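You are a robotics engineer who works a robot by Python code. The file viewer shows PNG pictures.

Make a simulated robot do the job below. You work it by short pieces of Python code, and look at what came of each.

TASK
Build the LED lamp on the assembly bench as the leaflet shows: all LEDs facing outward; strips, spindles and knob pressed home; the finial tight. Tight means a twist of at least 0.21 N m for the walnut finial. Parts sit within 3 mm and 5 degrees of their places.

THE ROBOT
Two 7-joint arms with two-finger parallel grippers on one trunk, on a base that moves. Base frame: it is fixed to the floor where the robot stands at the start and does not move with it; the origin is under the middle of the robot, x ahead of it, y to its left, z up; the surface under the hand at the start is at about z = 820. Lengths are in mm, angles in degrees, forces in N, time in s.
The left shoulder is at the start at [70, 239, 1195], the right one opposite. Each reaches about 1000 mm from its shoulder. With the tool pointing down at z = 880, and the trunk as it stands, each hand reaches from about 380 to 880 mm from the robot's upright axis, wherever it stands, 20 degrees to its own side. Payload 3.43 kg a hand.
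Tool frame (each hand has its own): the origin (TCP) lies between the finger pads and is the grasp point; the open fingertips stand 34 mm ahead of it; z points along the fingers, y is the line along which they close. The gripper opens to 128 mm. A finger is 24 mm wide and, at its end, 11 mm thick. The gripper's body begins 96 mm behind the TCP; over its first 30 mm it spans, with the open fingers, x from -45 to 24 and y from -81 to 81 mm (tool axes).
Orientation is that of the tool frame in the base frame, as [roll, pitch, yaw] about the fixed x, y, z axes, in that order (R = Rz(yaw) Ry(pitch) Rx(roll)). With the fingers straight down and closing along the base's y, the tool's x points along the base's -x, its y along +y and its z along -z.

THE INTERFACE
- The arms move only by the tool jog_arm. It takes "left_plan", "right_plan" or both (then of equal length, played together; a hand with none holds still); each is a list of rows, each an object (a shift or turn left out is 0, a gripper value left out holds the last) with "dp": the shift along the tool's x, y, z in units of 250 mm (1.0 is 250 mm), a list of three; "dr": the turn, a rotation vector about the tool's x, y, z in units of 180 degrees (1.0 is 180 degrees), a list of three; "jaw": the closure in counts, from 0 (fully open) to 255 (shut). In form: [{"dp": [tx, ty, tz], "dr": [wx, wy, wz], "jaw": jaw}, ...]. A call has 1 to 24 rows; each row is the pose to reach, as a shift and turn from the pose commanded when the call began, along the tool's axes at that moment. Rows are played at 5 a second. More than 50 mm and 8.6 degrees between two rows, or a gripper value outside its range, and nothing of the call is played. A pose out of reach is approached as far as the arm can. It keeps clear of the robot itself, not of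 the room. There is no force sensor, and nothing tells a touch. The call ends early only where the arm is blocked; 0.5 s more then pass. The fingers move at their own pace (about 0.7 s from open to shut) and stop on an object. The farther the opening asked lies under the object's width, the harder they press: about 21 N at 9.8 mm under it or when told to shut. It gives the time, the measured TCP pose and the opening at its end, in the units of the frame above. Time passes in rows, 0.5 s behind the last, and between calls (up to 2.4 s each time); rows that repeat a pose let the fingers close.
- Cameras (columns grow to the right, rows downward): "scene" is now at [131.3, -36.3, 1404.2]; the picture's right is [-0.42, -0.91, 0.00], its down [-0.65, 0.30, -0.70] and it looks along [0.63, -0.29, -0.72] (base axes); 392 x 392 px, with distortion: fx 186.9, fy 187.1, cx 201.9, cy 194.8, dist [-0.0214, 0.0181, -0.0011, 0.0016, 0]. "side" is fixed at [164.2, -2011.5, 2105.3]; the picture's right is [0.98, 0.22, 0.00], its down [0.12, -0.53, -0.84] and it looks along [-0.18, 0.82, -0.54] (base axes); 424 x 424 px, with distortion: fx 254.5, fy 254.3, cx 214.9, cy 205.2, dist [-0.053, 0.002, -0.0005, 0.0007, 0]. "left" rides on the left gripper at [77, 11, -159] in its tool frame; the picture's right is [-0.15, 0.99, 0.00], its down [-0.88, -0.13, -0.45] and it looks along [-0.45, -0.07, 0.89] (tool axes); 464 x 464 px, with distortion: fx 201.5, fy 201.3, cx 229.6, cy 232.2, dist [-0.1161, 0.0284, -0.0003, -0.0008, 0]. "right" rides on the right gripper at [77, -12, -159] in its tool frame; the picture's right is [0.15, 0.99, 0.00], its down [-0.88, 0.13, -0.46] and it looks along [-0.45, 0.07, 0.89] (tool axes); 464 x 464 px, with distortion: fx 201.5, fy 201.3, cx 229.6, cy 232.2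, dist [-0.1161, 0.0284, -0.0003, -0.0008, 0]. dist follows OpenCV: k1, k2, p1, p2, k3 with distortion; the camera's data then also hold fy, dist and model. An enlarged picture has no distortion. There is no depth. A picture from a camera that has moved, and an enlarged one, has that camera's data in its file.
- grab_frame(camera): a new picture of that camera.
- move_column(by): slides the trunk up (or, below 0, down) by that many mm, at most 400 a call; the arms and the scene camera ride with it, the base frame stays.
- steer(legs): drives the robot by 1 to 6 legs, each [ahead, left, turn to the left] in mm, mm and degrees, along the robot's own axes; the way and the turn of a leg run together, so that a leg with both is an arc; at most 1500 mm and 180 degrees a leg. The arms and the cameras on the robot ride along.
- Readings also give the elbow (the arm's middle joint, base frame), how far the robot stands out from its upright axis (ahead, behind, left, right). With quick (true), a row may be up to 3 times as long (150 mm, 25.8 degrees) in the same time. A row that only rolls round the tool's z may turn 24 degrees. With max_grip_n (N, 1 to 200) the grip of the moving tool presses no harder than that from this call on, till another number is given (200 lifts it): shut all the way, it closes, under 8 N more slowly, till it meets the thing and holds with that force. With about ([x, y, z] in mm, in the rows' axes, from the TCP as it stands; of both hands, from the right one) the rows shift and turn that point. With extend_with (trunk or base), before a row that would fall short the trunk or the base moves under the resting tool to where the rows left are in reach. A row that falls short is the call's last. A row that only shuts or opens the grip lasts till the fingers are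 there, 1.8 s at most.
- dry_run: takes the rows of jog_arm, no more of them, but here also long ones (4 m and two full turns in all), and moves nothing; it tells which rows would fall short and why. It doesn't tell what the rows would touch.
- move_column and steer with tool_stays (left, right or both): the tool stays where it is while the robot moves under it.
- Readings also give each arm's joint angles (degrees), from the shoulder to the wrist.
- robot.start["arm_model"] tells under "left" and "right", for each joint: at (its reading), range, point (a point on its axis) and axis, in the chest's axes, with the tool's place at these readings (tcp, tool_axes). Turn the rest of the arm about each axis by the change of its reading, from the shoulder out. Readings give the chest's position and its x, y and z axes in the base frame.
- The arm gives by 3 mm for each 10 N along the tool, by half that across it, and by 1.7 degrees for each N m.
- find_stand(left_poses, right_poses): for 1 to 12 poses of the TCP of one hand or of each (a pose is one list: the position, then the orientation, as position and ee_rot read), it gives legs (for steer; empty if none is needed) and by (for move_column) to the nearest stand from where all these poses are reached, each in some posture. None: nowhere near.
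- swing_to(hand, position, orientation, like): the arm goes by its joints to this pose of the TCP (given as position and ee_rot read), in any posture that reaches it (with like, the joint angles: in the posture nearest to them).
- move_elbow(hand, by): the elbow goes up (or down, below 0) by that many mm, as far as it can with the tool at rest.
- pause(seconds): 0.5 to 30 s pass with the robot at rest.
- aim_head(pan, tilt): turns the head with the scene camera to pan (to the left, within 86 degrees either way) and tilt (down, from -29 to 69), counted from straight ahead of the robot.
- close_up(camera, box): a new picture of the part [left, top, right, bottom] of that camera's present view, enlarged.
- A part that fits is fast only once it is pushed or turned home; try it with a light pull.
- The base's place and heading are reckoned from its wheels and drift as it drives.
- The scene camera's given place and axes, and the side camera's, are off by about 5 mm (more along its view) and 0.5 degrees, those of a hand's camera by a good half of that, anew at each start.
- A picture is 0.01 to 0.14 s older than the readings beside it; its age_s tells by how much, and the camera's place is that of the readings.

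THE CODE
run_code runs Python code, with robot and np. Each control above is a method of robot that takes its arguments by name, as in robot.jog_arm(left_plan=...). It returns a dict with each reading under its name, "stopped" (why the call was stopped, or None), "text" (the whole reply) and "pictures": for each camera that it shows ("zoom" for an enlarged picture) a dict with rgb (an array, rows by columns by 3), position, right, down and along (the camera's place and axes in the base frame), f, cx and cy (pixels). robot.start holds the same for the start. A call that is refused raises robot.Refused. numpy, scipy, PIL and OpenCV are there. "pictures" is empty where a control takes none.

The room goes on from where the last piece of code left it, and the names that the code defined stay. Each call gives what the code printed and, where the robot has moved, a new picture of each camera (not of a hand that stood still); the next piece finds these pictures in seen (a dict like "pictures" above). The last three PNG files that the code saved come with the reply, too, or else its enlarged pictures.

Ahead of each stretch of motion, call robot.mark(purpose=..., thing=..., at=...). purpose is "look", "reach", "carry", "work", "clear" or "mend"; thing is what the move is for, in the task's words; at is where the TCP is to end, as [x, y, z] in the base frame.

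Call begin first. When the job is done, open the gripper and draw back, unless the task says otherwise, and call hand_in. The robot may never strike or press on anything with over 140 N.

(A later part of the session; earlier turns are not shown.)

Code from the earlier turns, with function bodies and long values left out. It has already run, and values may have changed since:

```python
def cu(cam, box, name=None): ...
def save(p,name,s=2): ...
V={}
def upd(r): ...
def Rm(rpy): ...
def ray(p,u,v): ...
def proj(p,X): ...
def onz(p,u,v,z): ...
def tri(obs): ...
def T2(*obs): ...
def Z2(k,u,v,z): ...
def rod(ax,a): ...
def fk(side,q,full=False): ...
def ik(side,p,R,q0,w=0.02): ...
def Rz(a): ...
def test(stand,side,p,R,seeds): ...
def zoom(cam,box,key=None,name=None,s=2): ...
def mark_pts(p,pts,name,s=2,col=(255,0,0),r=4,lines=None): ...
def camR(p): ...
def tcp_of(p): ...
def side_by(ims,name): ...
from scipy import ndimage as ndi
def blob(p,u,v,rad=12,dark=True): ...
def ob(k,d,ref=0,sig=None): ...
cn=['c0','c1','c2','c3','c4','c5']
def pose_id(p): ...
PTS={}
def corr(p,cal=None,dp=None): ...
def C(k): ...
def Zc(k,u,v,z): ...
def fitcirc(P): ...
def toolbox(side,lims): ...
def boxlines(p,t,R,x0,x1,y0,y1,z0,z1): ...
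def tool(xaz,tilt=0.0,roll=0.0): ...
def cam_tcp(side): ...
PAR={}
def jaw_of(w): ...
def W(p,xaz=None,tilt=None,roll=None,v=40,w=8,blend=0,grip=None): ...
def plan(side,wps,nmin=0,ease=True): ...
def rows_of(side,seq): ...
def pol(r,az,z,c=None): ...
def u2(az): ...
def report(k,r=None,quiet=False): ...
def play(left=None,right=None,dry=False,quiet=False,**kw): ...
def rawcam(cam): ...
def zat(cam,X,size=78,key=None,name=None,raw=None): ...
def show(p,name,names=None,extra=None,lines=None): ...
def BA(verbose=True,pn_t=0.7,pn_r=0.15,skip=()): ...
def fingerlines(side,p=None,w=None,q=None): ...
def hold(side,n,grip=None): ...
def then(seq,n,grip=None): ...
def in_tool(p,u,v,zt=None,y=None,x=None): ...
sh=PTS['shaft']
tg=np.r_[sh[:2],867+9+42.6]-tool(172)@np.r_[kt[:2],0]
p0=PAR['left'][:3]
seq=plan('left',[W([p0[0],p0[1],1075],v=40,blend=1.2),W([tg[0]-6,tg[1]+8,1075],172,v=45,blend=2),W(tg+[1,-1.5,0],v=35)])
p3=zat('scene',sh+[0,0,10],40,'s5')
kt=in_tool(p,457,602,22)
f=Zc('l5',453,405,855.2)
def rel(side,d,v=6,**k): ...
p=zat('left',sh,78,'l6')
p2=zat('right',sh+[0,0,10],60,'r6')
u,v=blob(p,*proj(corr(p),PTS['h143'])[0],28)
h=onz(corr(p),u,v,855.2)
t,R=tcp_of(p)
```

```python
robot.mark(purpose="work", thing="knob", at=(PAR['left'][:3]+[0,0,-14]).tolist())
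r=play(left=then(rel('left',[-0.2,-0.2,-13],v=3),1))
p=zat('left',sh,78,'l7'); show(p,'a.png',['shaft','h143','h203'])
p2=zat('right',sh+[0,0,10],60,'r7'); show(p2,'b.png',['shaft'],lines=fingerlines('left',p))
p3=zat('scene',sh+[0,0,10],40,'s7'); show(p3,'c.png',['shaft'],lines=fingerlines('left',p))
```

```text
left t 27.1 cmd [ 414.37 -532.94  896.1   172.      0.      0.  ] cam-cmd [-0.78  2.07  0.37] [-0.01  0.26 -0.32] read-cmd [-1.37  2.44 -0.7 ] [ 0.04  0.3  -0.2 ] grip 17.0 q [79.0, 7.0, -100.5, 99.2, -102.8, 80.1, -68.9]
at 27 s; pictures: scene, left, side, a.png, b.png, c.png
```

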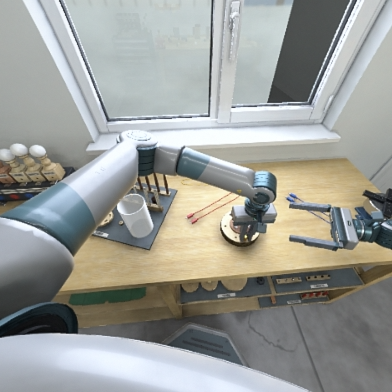

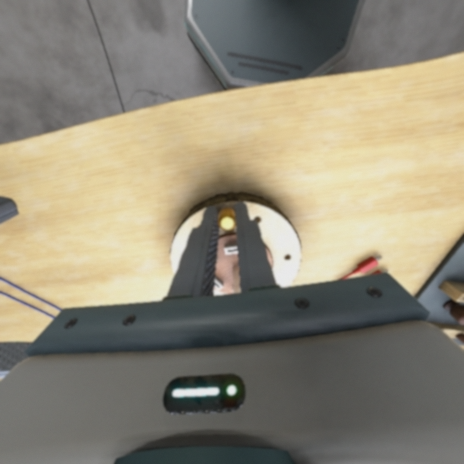

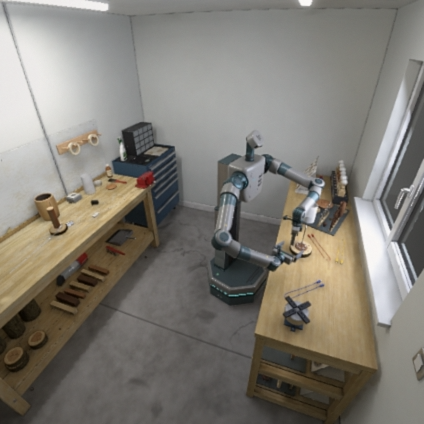

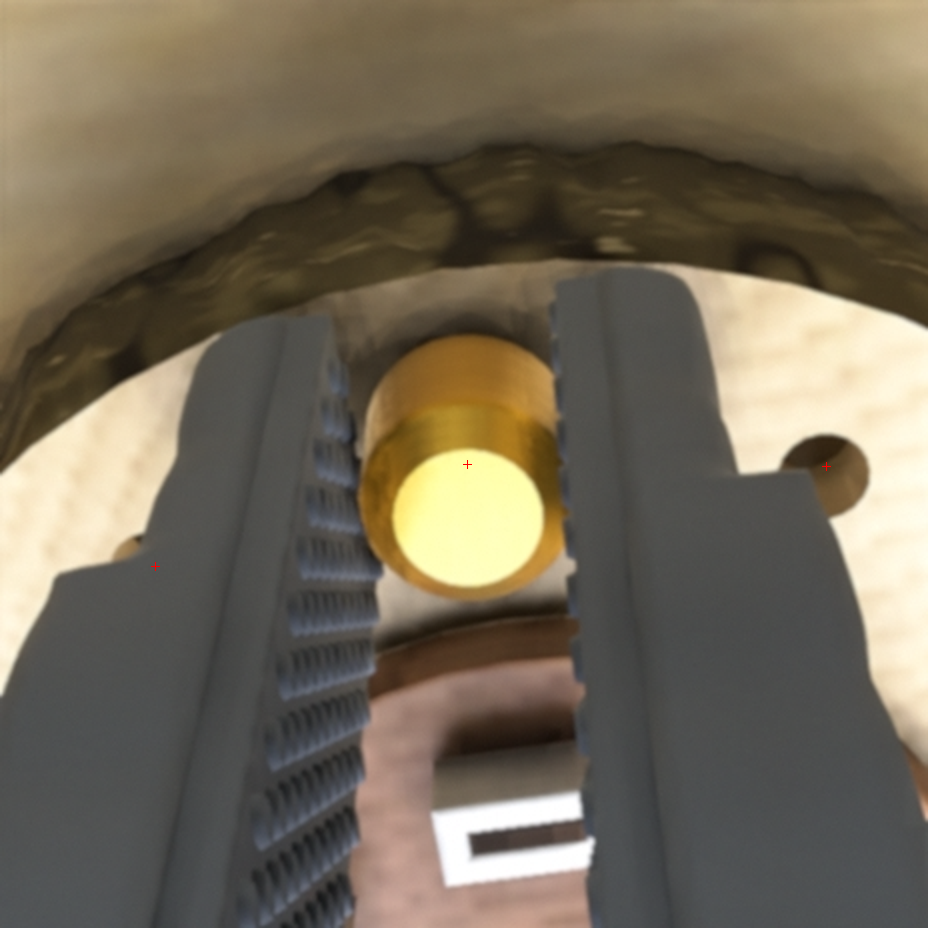

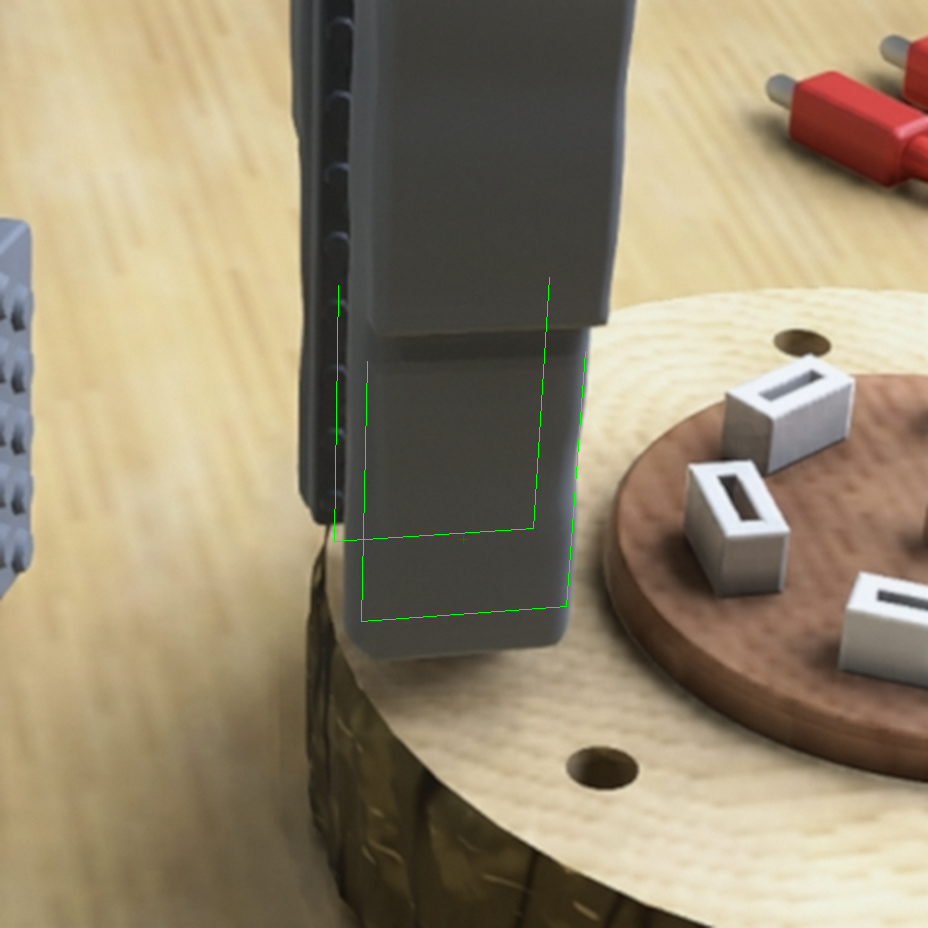

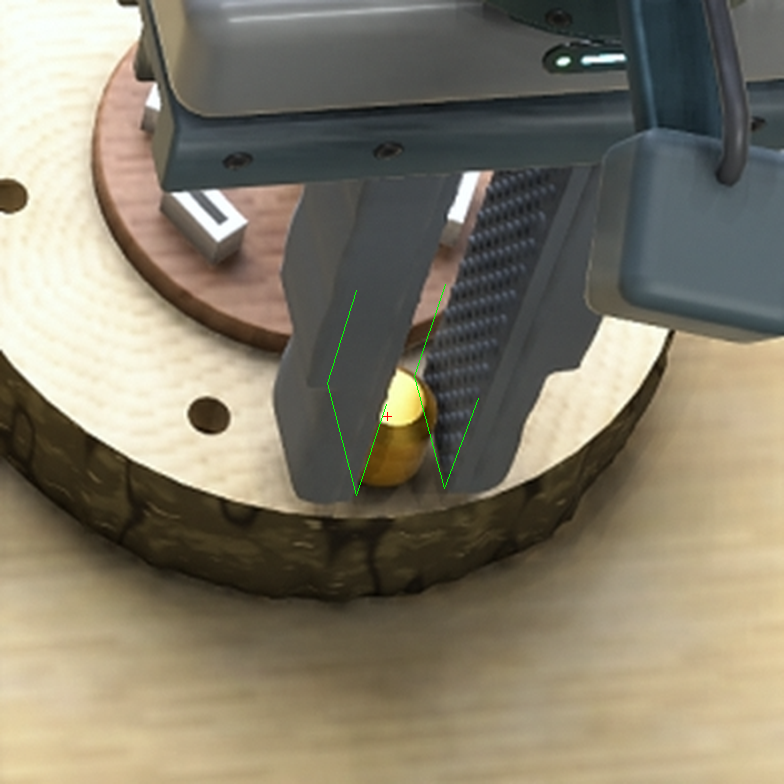

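```python
r=play(left=then(rel('left',[0,0,-5.5],v=2.5),2))
p=zat('left',sh,78,'l8'); show(p,'a.png',['shaft','h143','h203'])
p2=zat('right',sh+[0,0,10],60,'r8'); show(p2,'b.png',['shaft'],lines=fingerlines('left',p))
```

```text
left t 28.5 cmd [ 414.37 -532.94  890.6   172.      0.      0.  ] cam-cmd [-2.41  1.52  4.45] [-0.07  0.13 -0.23] read-cmd [-2.27  2.44  5.1 ] [ 0.13  0.18 -0.2 ] grip 17.0 q [78.9, 6.9, -100.7, 98.9, -103.0, 80.0, -69.0]
at 29 s; pictures: scene, side, a.png, b.png
```

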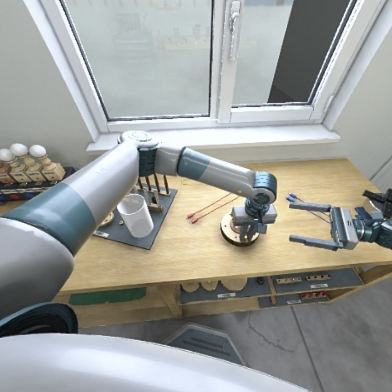

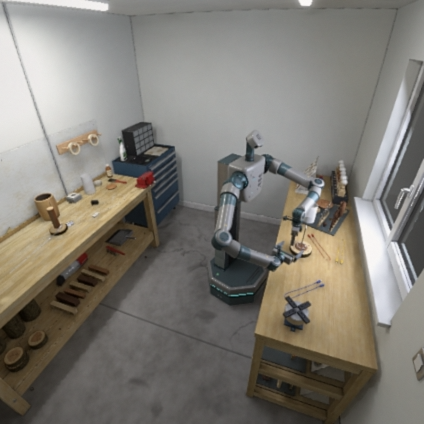

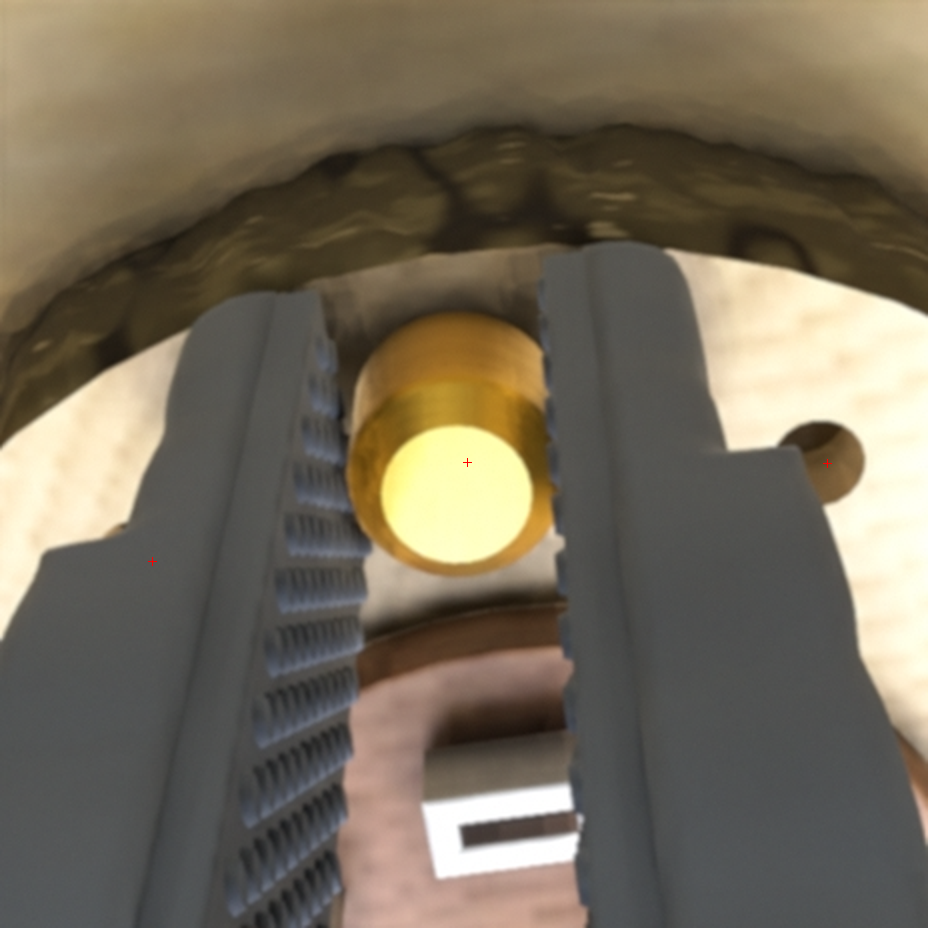

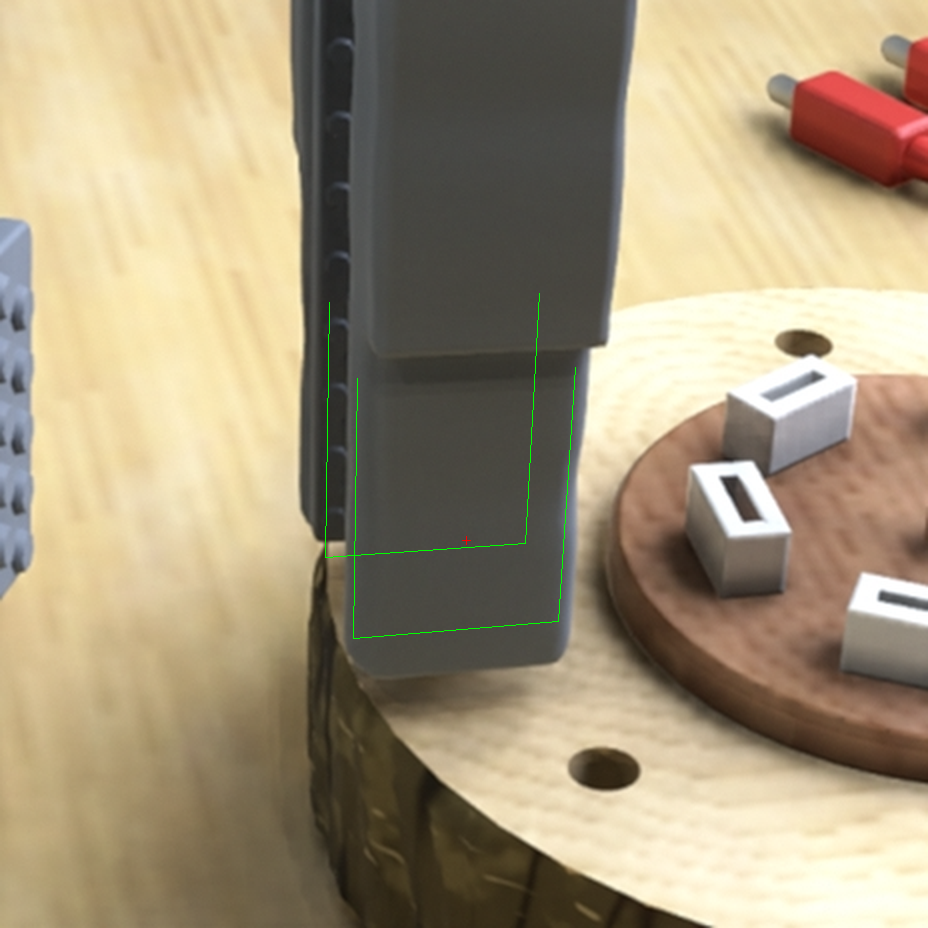

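```python
r=play(left=then(rel('left',[0,0,-4],v=2.5),1))
p=zoom('left',[188,178,266,256],'l9'); 
p2=zat('right',sh+[0,0,10],60,'r9'); show(p2,'b.png',['shaft'],lines=fingerlines('left',p))
def bright(p,u,v,rad=50):
    uu,vv=blob(p,u,v,rad,dark=False); return uu*2+.5,vv*2+.5
for k in('l5','l6','l7','l8','l9'):
    q=V[k]; t,R=tcp_of(q); u,v=proj(corr(q,dp=np.zeros(6)),t+R@kt)[0]; uu,vv=bright(q,u,v); print(k,in_tool(q,uu,vv,x=kt[0]))
```

```text
left t 29.6 cmd [ 414.37 -532.94  886.6   172.      0.      0.  ] cam-cmd [-2.48  1.5   8.29] [-0.14  0.05 -0.24] read-cmd [-2.27  2.44  8.9 ] [ 0.03  0.2  -0.3 ] grip 17.1 q [78.8, 6.8, -100.7, 98.8, -103.1, 80.0, -69.1]
l5 [-2.9   0.09 21.35]
l6 [-2.9  -0.01 21.77]
l7 [-2.9  -0.11 21.99]
l8 [-2.9  -0.06 22.  ]
l9 [-2.9  -0.07 21.85]
at 30 s; pictures: scene, side, b.png
```

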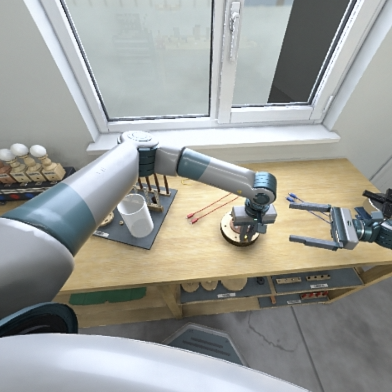

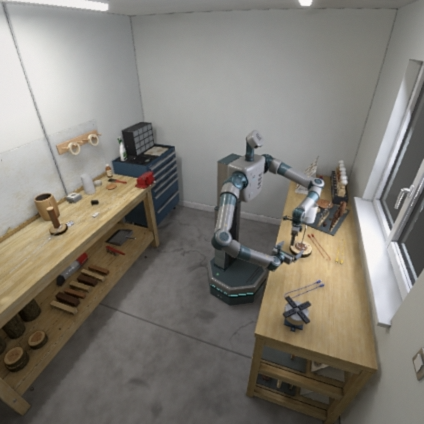

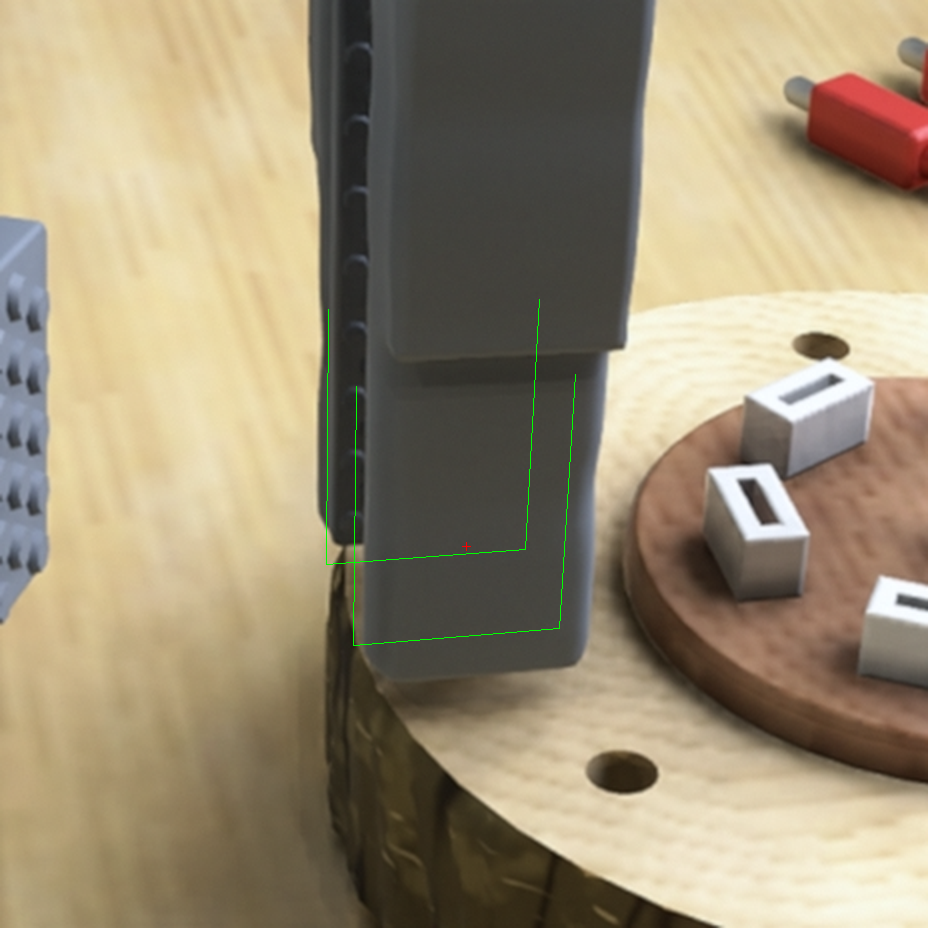

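```python
ps=rawcam('scene'); 
for z in(950,1000): print(z,[onz(corr(ps),u,v,z) for u,v in[(150,143),(250,141)]])
print('back edge',[onz(corr(ps),u,v,820) for u,v in[(200,170),(300,163)]])
q=C('r2_mat'); o,d=ray(q,900/2,225/2); print([ (o+d*k).round() for k in (700,800,900,1000)])
ct=PTS['coretop']; p0=PAR['left'][:3].copy()
seq=plan('left',[W(p0+[0,0,1100-p0[2]],v=40,blend=1.5),W([ct[0],ct[1],1100],195,v=45,blend=1.5,grip=66),W([ct[0]+1.5,ct[1]-2,1050],v=30)])
play(left=seq,dry=True)
```

```text
950 [array([ 996.76, -223.57,  950.  ]), array([ 898.44, -736.69,  950.  ])]
1000 [array([ 915.1, -230.2, 1000. ]), array([ 825.87, -695.94, 1000.  ])]
back edge [array([ 878.72, -462.59,  820.  ]), array([  811.21, -1032.76,   820.  ])]
[array([ 743., -272., 1012.]), array([ 805., -195., 1004.]), array([ 868., -117.,  996.]), array([931., -40., 988.])]
24 rows; every row is in reach
at 30 s; pictures: scene, side
```

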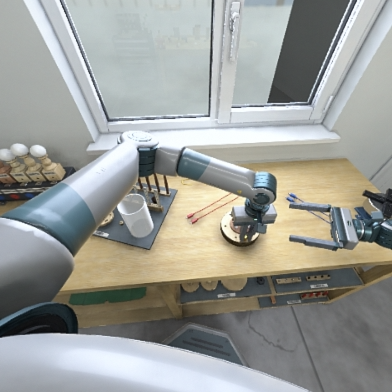

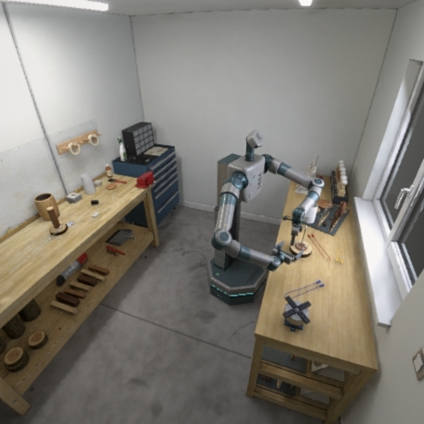

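```python
zoom('right',[240,90,360,210],'r_sill','a.png'); zoom('scene',[170,105,250,185],'s_sill','b.png')
```

```text
at 30 s; pictures: a.png, b.png
```

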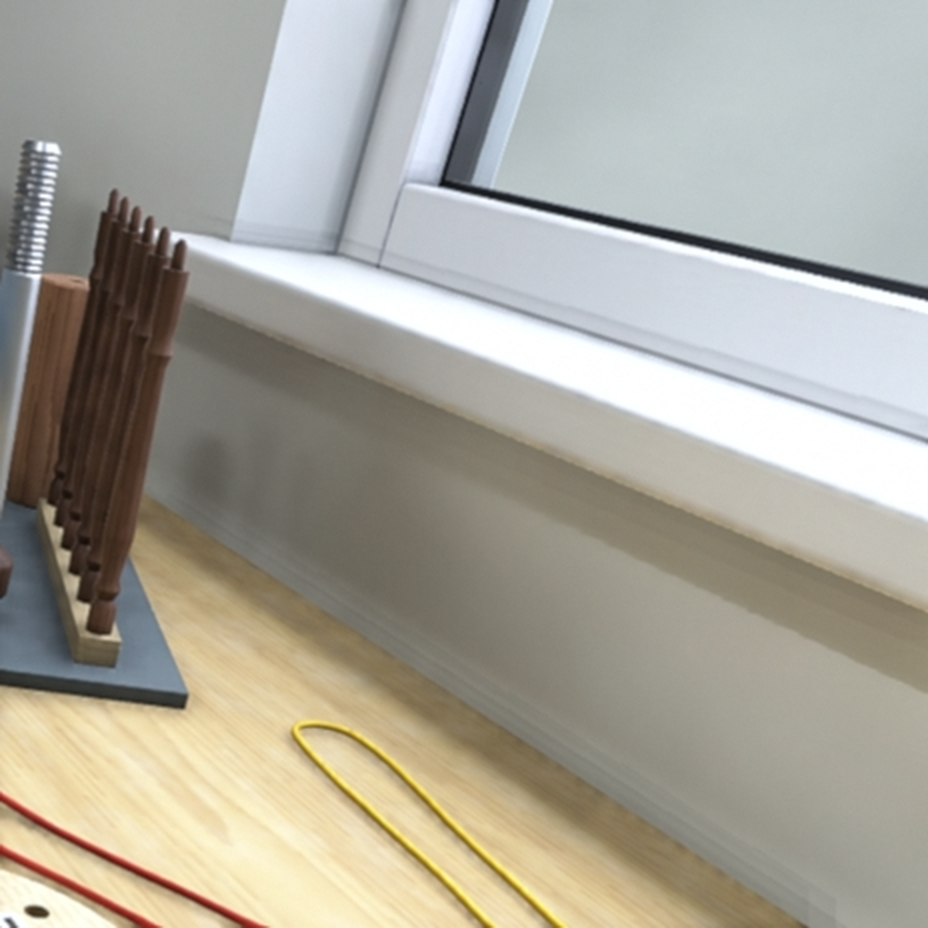

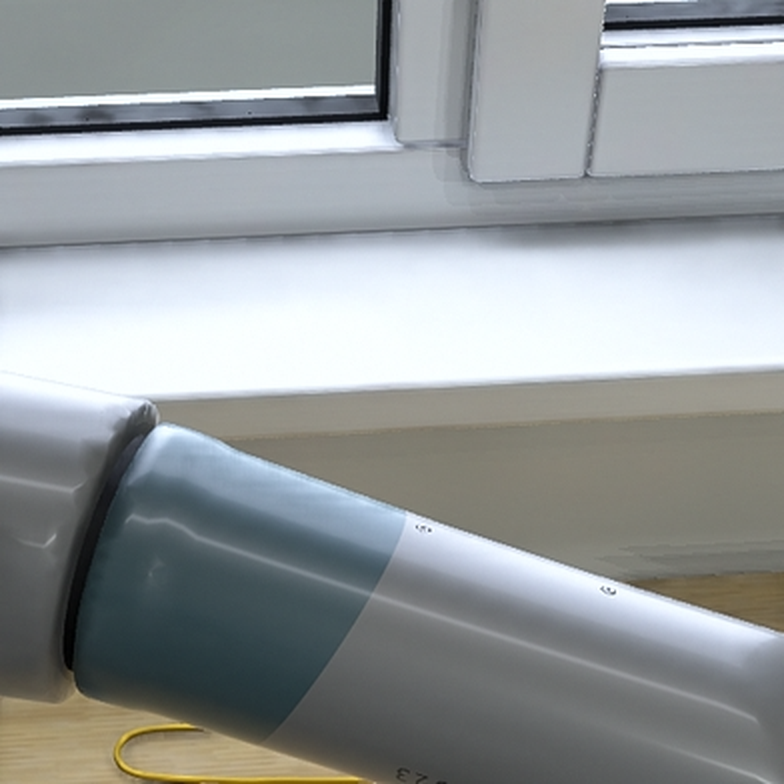

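```python
def plane(k,a,b):
    q=C(k); o,d1=ray(q,a[0]/2,a[1]/2); _,d2=ray(q,b[0]/2,b[1]/2); n=np.cross(d1,d2); n/=np.linalg.norm(n); return n,n@o
n1,c1=plane('r_sill',(200,255),(920,520)); n2,c2=plane('s_sill',(200,398),(780,367))
for y in(0,-100,-300,-600): print(np.linalg.solve(np.array([n1,n2,[0,1,0]]),[c1,c2,y]))
```

```text
[933.75   0.   981.44]
[ 921.52 -100.    980.93]
[ 897.05 -300.    979.89]
[ 860.35 -600.    978.34]
at 30 s; pictures: none, as the robot has not moved
```

```python
robot.mark(purpose="clear", thing="knob", at=[412,-531,1000])
s1=then(rel('left',[0,0,7],v=4,),1,30)
play(left=s1,quiet=True)
p0=PAR['left'][:3].copy()
robot.mark(purpose="reach", thing="core", at=[ct[0],ct[1],960])
seq=plan('left',[W([p0[0],p0[1],1105],v=42,blend=1.5),W([ct[0]+1.5,ct[1]-2,1105],195,v=46,blend=1.5,grip=66),W([ct[0]+1.5,ct[1]-2,1030],v=30)])
r=play(left=seq)
p=zat('left',ct,110,'l10'); show(p,'a.png',['coretop','sp1'],lines=fingerlines('left',p))
p2=zat('right',sh+[0,0,5],40,'r10'); show(p2,'b.png',['shaft'],extra=[np.r_[sh[:2],855.2+20.7]])
```

```text
left t 37.7 cmd [ 850.55  -20.03 1030.    195.      0.      0.  ] cam-cmd [0.15 2.5  0.51] [ 0.15 -0.29  0.07] read-cmd [-1.35  2.63  0.4 ] [ 0.05 -0.19 -0.1 ] grip 65.2 q [86.5, 56.0, -87.5, 61.9, -91.8, 88.5, -134.0]
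at 38 s; pictures: scene, left, side, a.png, b.png
```

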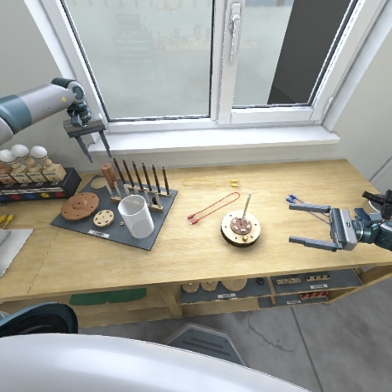

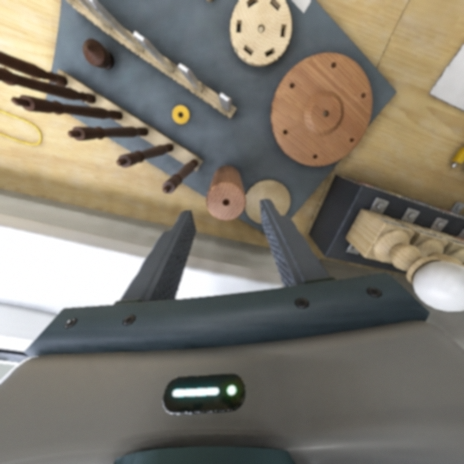

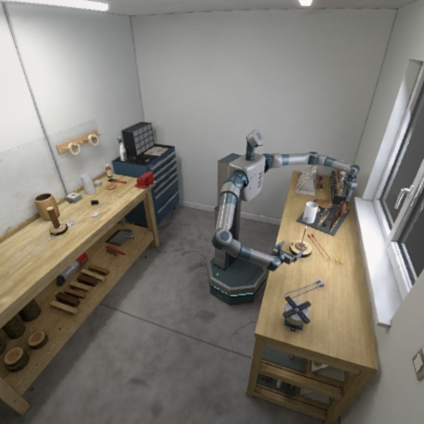

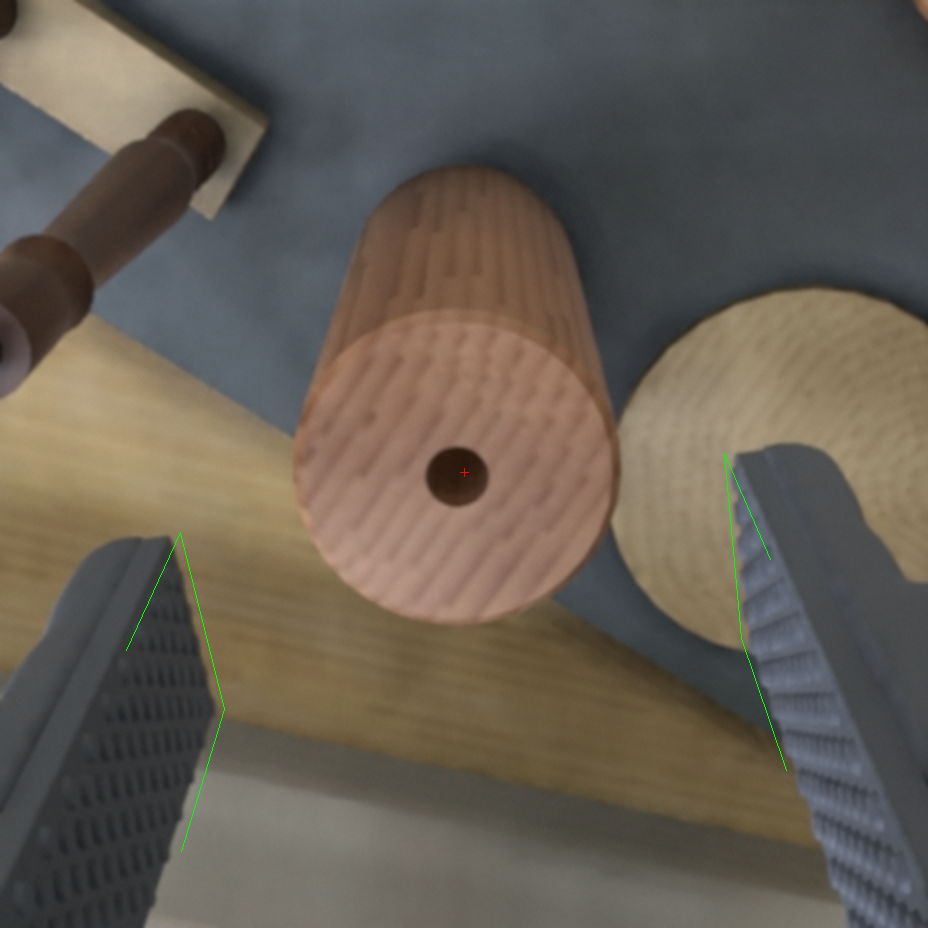

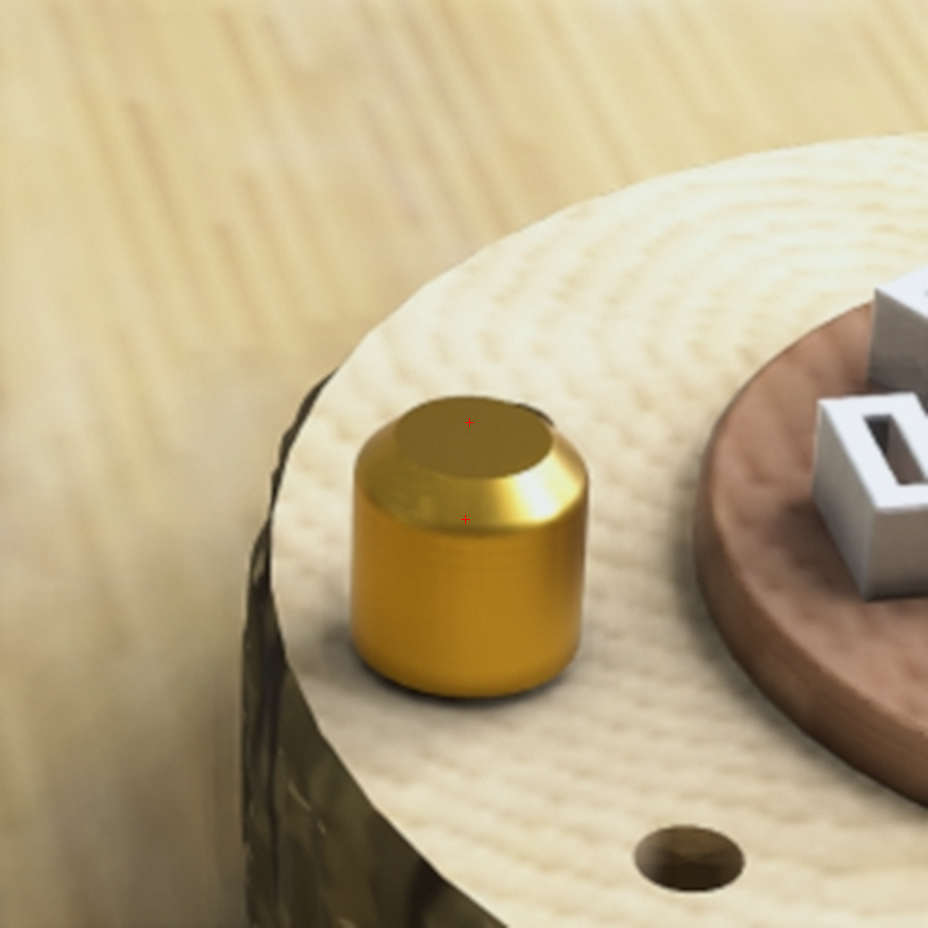

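```python
print(fitcirc([Zc('l10',u,v,958.5) for u,v in[(293,470),(620,465),(455,309),(455,625),(340,358),(575,355)]]), Zc('l10',457,476,959.2), np.linalg.norm(Zc('l10',426,476,959.2)-Zc('l10',489,476,959.2)))
ob('l10',{'coretop':(457,476)},sig=0.5)
p=zat('left',PTS['sp2'],150,'l10_sp'); show(p,'a.png')
p=zat('left',PTS['washer']+[-10,20,30],110,'l10_w'); show(p,'b.png')
p=zat('left',PTS['capc'],130,'l10_cap'); show(p,'c.png')
```

```text
(array([849.69, -18.88]), np.float64(23.25996732433747), np.float64(0.2609528932695184)) [849.74 -18.96 959.2 ] 8.902300674037269
at 38 s; pictures: a.png, b.png, c.png
```

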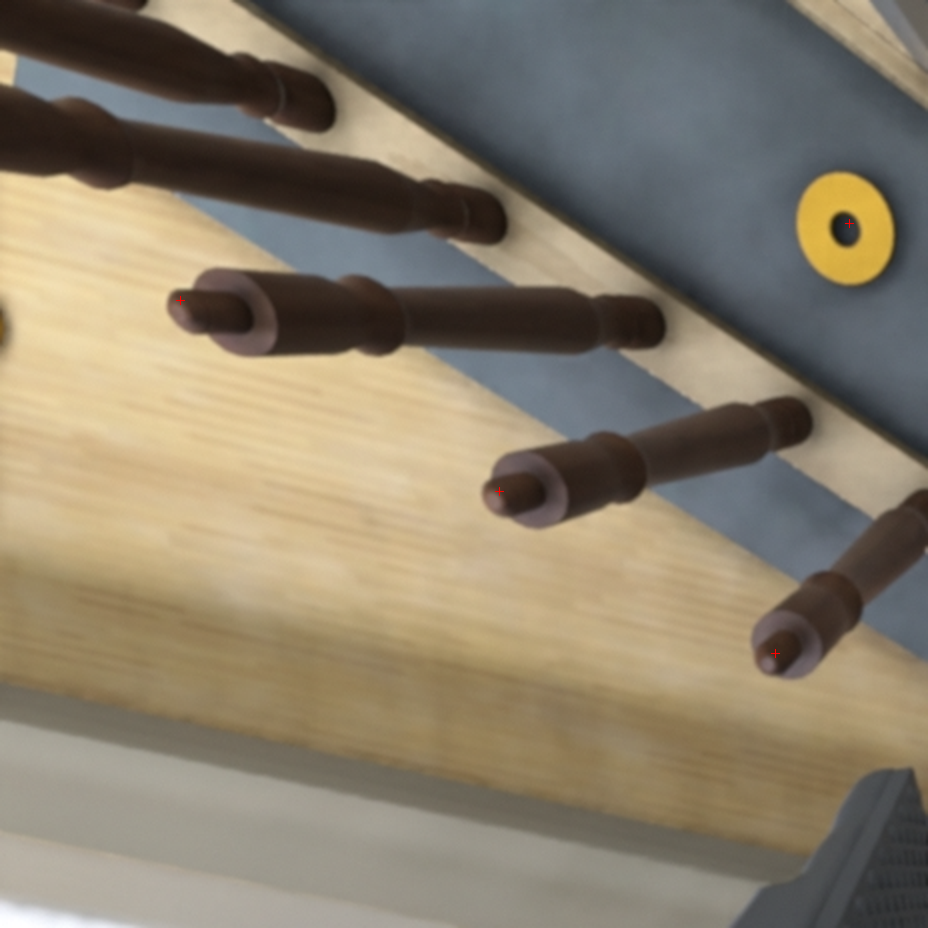

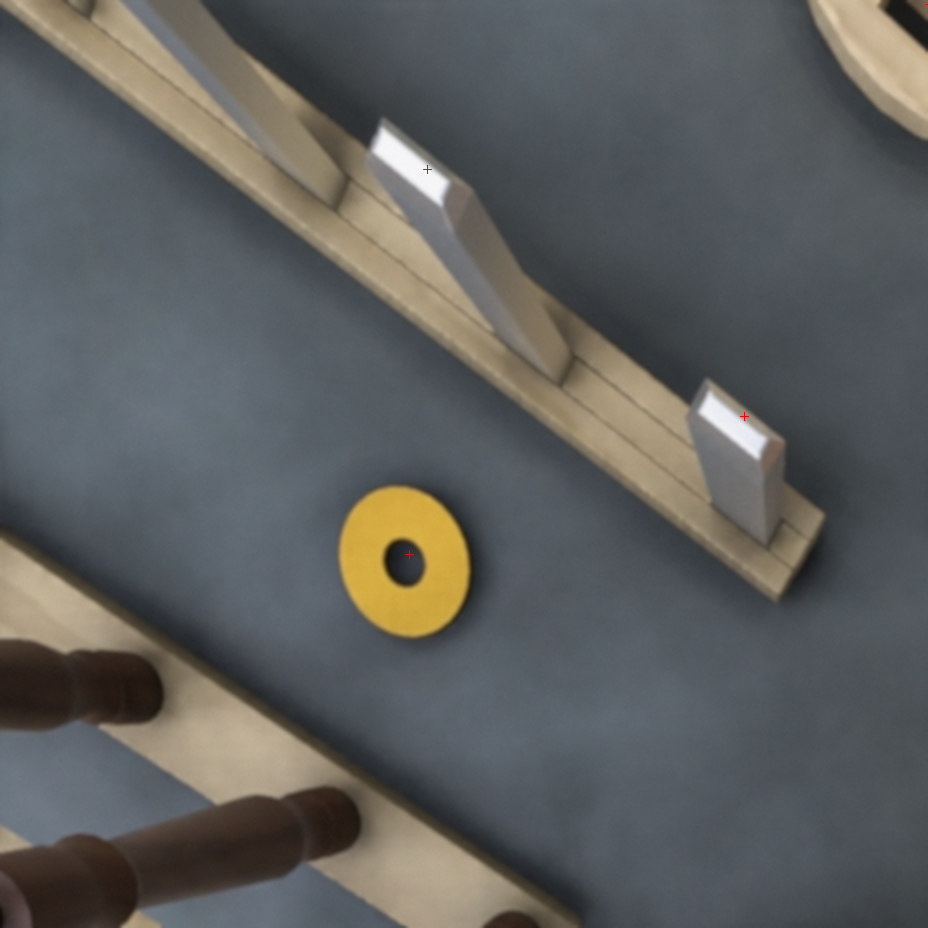

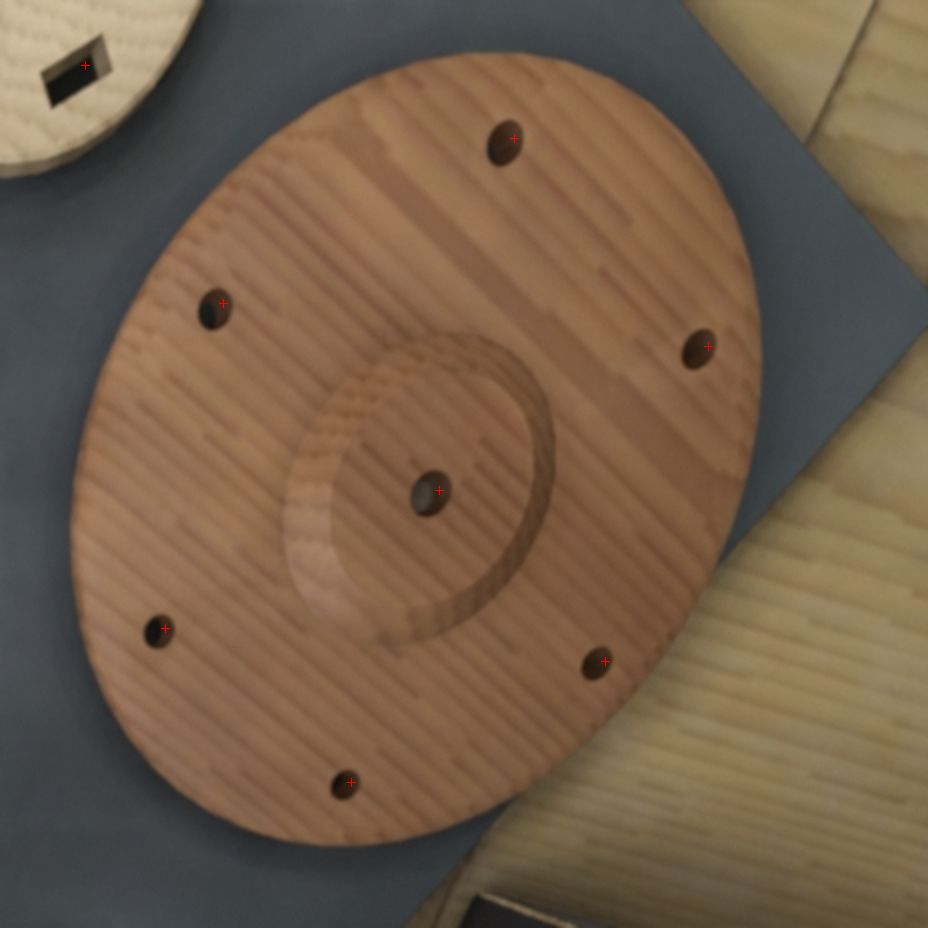

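```python
ob('l10_sp',{'sp3':(177,308),'sp2':(495,498),'sp1':(768,661),'washer':(845,229)})
ob('l10_w',{'st2':(412,164),'st1':(733,424),'washer':(405,562)})
ob('l10_cap',dict(zip(cn,[(505,143),(699,349),(597,663),(345,785),(159,631),(215,309)])),15,0.6); ob('l10_cap',{'capc':(431,493)})
s=BA(); ct=PTS['coretop']; print(ct,PTS['rod']); LC=PTS['rod'][:2].copy()
robot.mark(purpose="reach", thing="core", at=[ct[0],ct[1],958])
r=play(left=then(plan('left',[W([849.7+0.5,-18.9-2.5,957.5],v=22)]),2,0))
assert 43<r['left_grip_width']<48
p0=PAR['left'][:3].copy()
robot.mark(purpose="carry", thing="core", at=[LC[0],LC[1],995])
seq=plan('left',[W([p0[0],p0[1],1205],v=42,blend=1.2),W([LC[0]+1.5,LC[1]-1.5,1205],152,v=46,blend=1),W([LC[0]+1.5,LC[1]-1.5,1192],v=15)])
r=play(left=seq)
p=zat('left',np.r_[LC,1060],110,'l11'); show(p,'a.png',['rod'])
p2=zat('right',np.r_[LC,1062],60,'r11'); show(p2,'b.png',['rod'])
p3=zat('scene',np.r_[LC,1062],45,'s11'); show(p3,'c.png',['rod'])
```

```text
cost 40.1 594 17
{'left': array([ 2.5 , -1.85,  6.85,  0.05,  0.09,  0.21]), 'right': array([-1.  , -0.67,  1.35, -0.03, -0.18,  0.06]), 'scene': array([ 2.25,  4.1 , -1.65, -0.03,  0.1 , -0.22]), 'side': array([-0.74, -0.32, -5.94, -0.07,  0.1 ,  0.1 ]), 'ep0': array([ 2.23, -1.66, -0.41]), 'pad': array([-0.13,  0.79, -0.15])}
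[849.54 -18.46 959.07] [ 477.4  -539.77 1051.45]
left t 40.2 cmd [850.2 -21.4 957.5 195.    0.    0. ] cam-cmd [-1.62  2.73  2.65] [0.1  0.05 0.08] read-cmd [-1.7  3.4  1.6] [0.19 0.05 0.1 ] grip 46.2 q [80.0, 54.7, -87.7, 59.7, -92.1, 81.9, -134.8]
left t 45.2 cmd [ 478.9  -541.27 1192.    152.      0.      0.  ] cam-cmd [-2.83  0.36  2.35] [-0.14  0.25 -0.05] read-cmd [-2.9   1.07  0.6 ] [ 0.01  0.22 -0.1 ] grip 46.2 q [102.0, 8.9, -84.6, 91.1, -77.8, 96.7, -99.6]
at 45 s; pictures: scene, left, side, a.png, b.png, c.png
```

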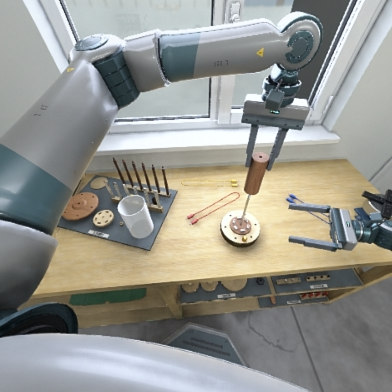

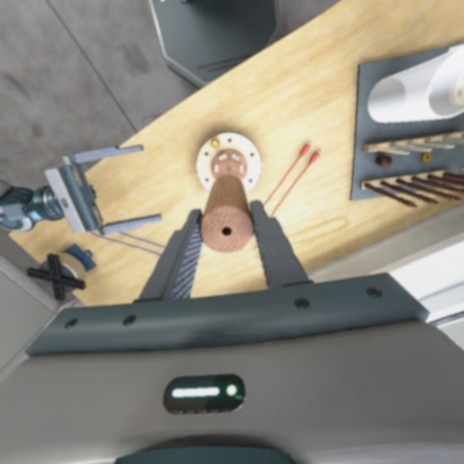

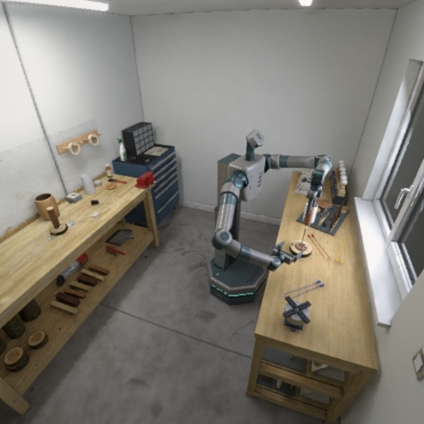

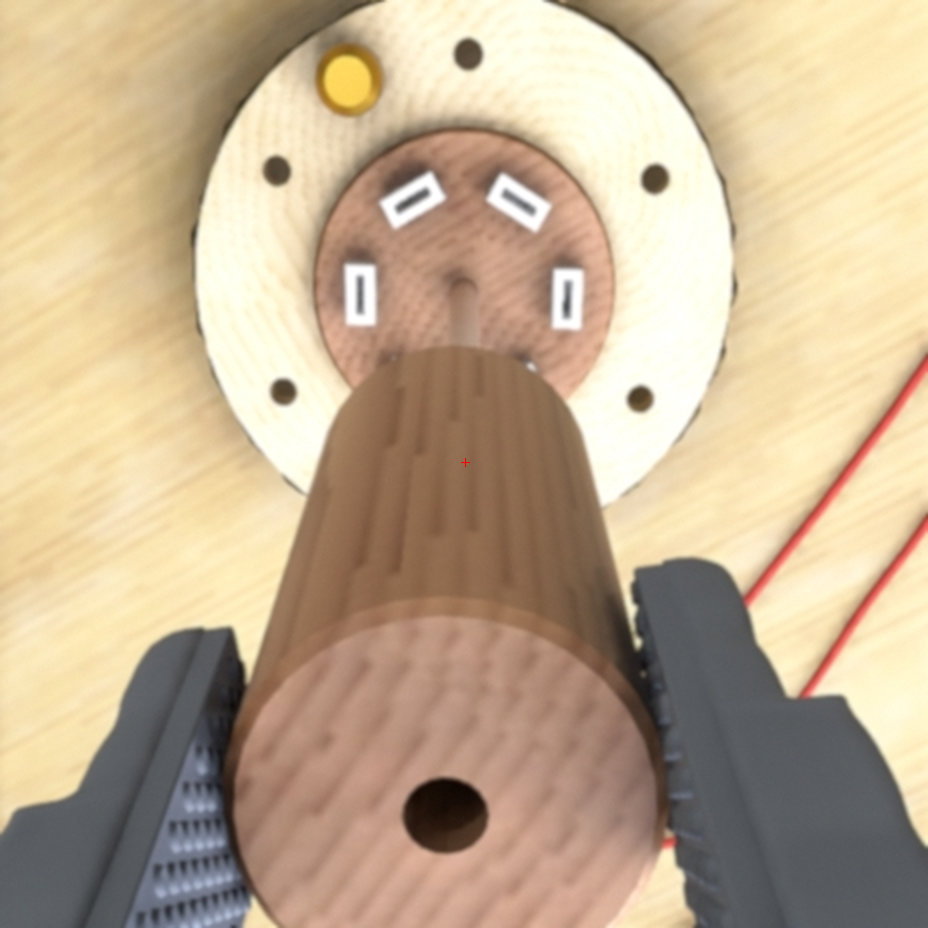

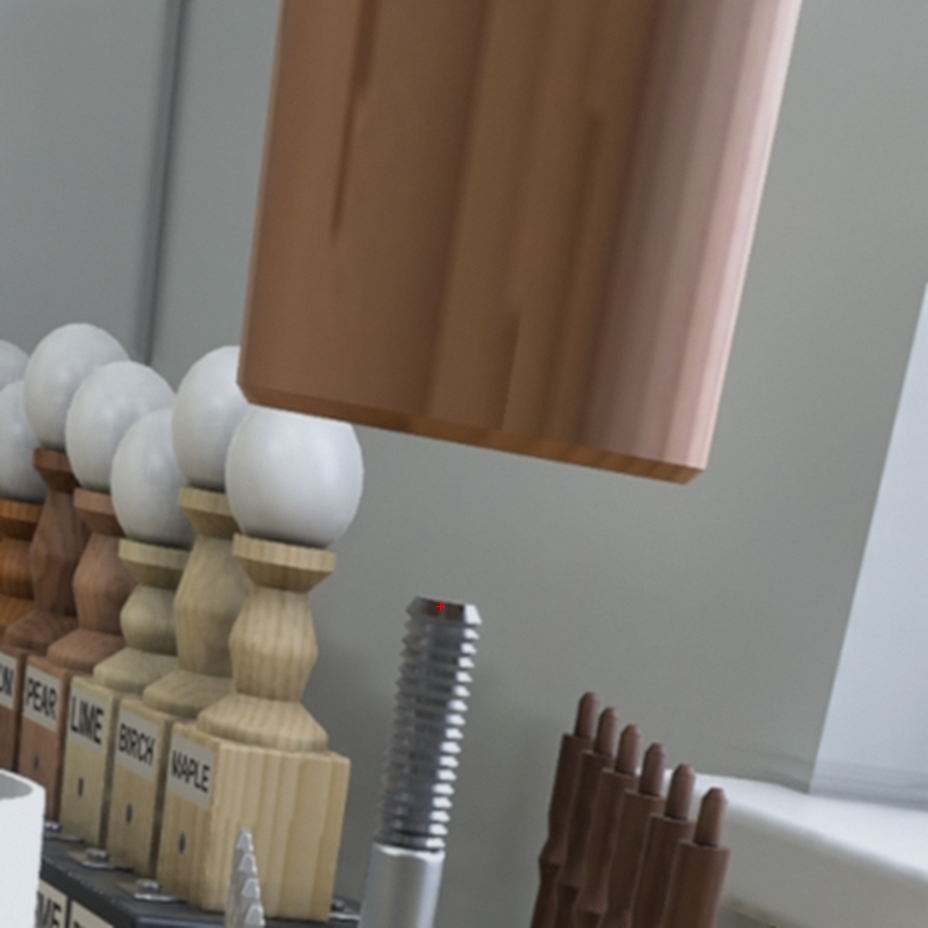

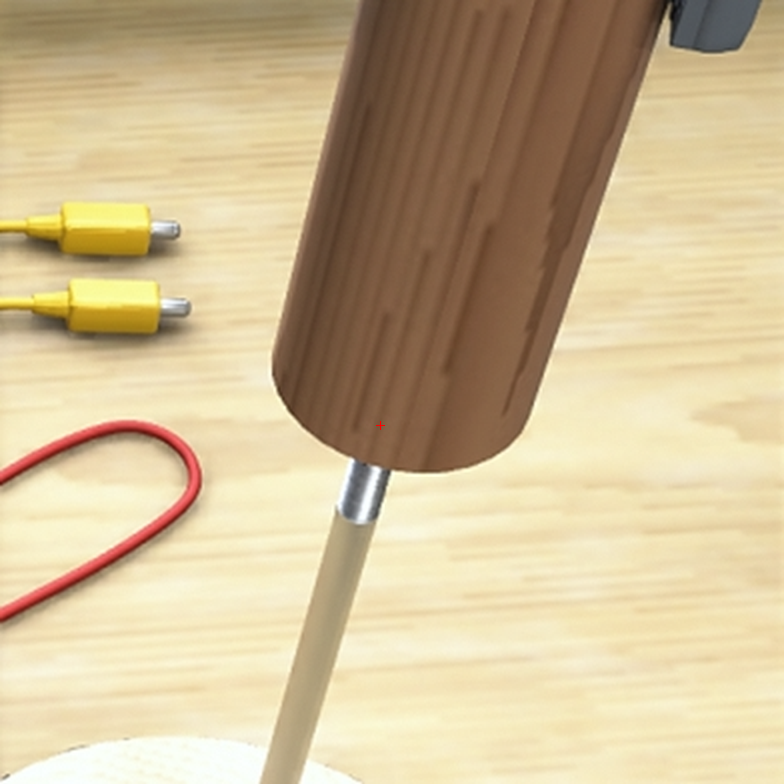

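```python
def edge(p,u,v,dirv=(1,0),rng=4,wid=3):
    """refine an edge point (1x pixels) along dirv by the colour gradient"""
    d=np.array(dirv,float); d/=np.linalg.norm(d); n=np.array([-d[1],d[0]]); ss=np.arange(-rng-2,rng+2.01,0.25)
    im=p['rgb'].astype(float); prof=np.zeros((len(ss),3))
    for w in np.arange(-wid,wid+.1,1.):
        xy=np.array([u,v])+ss[:,None]*d+w*n
        for c in range(3): prof[:,c]+=ndi.map_coordinates(im[:,:,c],[xy[:,1],xy[:,0]],order=1,mode='nearest')
    g=np.linalg.norm(ndi.gaussian_filter1d(prof,3,axis=0,order=1),axis=1); g[np.abs(ss)>rng]*=0; i=np.argmax(g)
    m=(g>0.6*g[i])&(np.abs(ss-ss[i])<2.5); s0=(ss[m]*(g[m]-0.6*g[i])).sum()/(g[m]-0.6*g[i]).sum()
    return u+s0*d[0],v+s0*d[1]
def azim(q,u,v):
    o,d=ray(q,u,v); return np.arctan2(d[1],d[0])
def lat(k,a,b,X,ref=True):
    """lateral offset of a vertical cylinder (silhouette points a,b in 2x px) from the point X; returns (normal, offset, diameter)"""
    q=C(k); pts=[(u/2-.25,v/2-.25) for u,v in(a,b)]
    if ref: pts=[edge(q,u,v,rng=3,wid=1) for u,v in pts]
    d=(np.array(X)[:2]-q['position'][:2]); a0=np.arctan2(d[1],d[0]); D=np.linalg.norm(d)
    an=[(azim(q,u,v)-a0+np.pi)%(2*np.pi)-np.pi for u,v in pts]
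    return np.array([-np.sin(a0),np.cos(a0)]),D*np.mean(an),2*D*np.sin(abs(an[0]-an[1])/2)
def solve_off(rows):
    A=np.array([r[0]*r[2] for r in rows]); b=np.array([r[1]*r[2] for r in rows]); x=np.linalg.lstsq(A,b,rcond=None)[0]
    return x,[round(float(r[0]@x-r[1]),2) for r in rows]
rows=[]
for k,A_,B_,w in [('r11',((240,365),(709,450)),((368,880),(440,890)),1),('s11',((275,350),(536,400)),((329,530),(370,540)),.6),('l11',((319,455),(590,460)),((451,330),(480,330)),.7)]:
    n,o1,d1=lat(k,*A_,LC); n,o2,d2=lat(k,*B_,LC); print(k,n,round(o1,2),round(o2,2),round(d1,1),round(d2,1)); rows.append((n,o2-o1,w))
print('rod top in r11',lat('r11',(407,612),(481,621),LC,False),'core higher',lat('r11',(279,20),(796,20),LC))
print(solve_off(rows))
def zon(k,u,v,X):
    q=C(k); o,d=ray(q,u/2-.25,v/2-.25); s=((np.array(X)[:2]-o[:2])@d[:2])/(d[:2]@d[:2]); return o+d*s
print(zon('r11',468,443,LC),zon('r11',443,600,LC))
```

```text
r11 [-0.84  0.54] -0.27 -0.4 47.1 7.8
s11 [0.56 0.83] -1.14 -0.09 46.9 7.8
l11 [0.61 0.8 ] -1.84 -0.2 46.9 7.9
rod top in r11 (array([-0.84,  0.54]), np.float64(-0.47686004461885645), np.float64(7.638782554607386)) core higher (array([-0.84,  0.54]), np.float64(-0.5744879950857147), np.float64(46.969864329298055))
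(array([0.86, 1.1 ]), [-0.01, 0.34, -0.25])
[ 477.58 -539.89 1065.07] [ 477.5  -539.84 1052.03]
at 45 s; pictures: none, as the robot has not moved
```

```python
p0=PAR['left'][:3].copy()+[0.86,1.1,0]
r=play(left=plan('left',[W(p0+[0,0,-8],v=6),W(p0+[0,0,-30],v=5)]))
p2=zat('right',np.r_[LC,1050],60,'r12'); show(p2,'b.png',['rod'])
```

```text
left t 47.7 cmd [ 479.76 -540.17 1162.    152.      0.      0.  ] cam-cmd [-2.53  0.57  1.01] [-0.35  0.16 -0.16] read-cmd [-3.36  2.07  0.4 ] [-0.13  0.18 -0.1 ] grip 46.2 q [99.6, 9.6, -86.0, 93.0, -80.2, 94.8, -98.9]
at 48 s; pictures: scene, left, side, b.png
```

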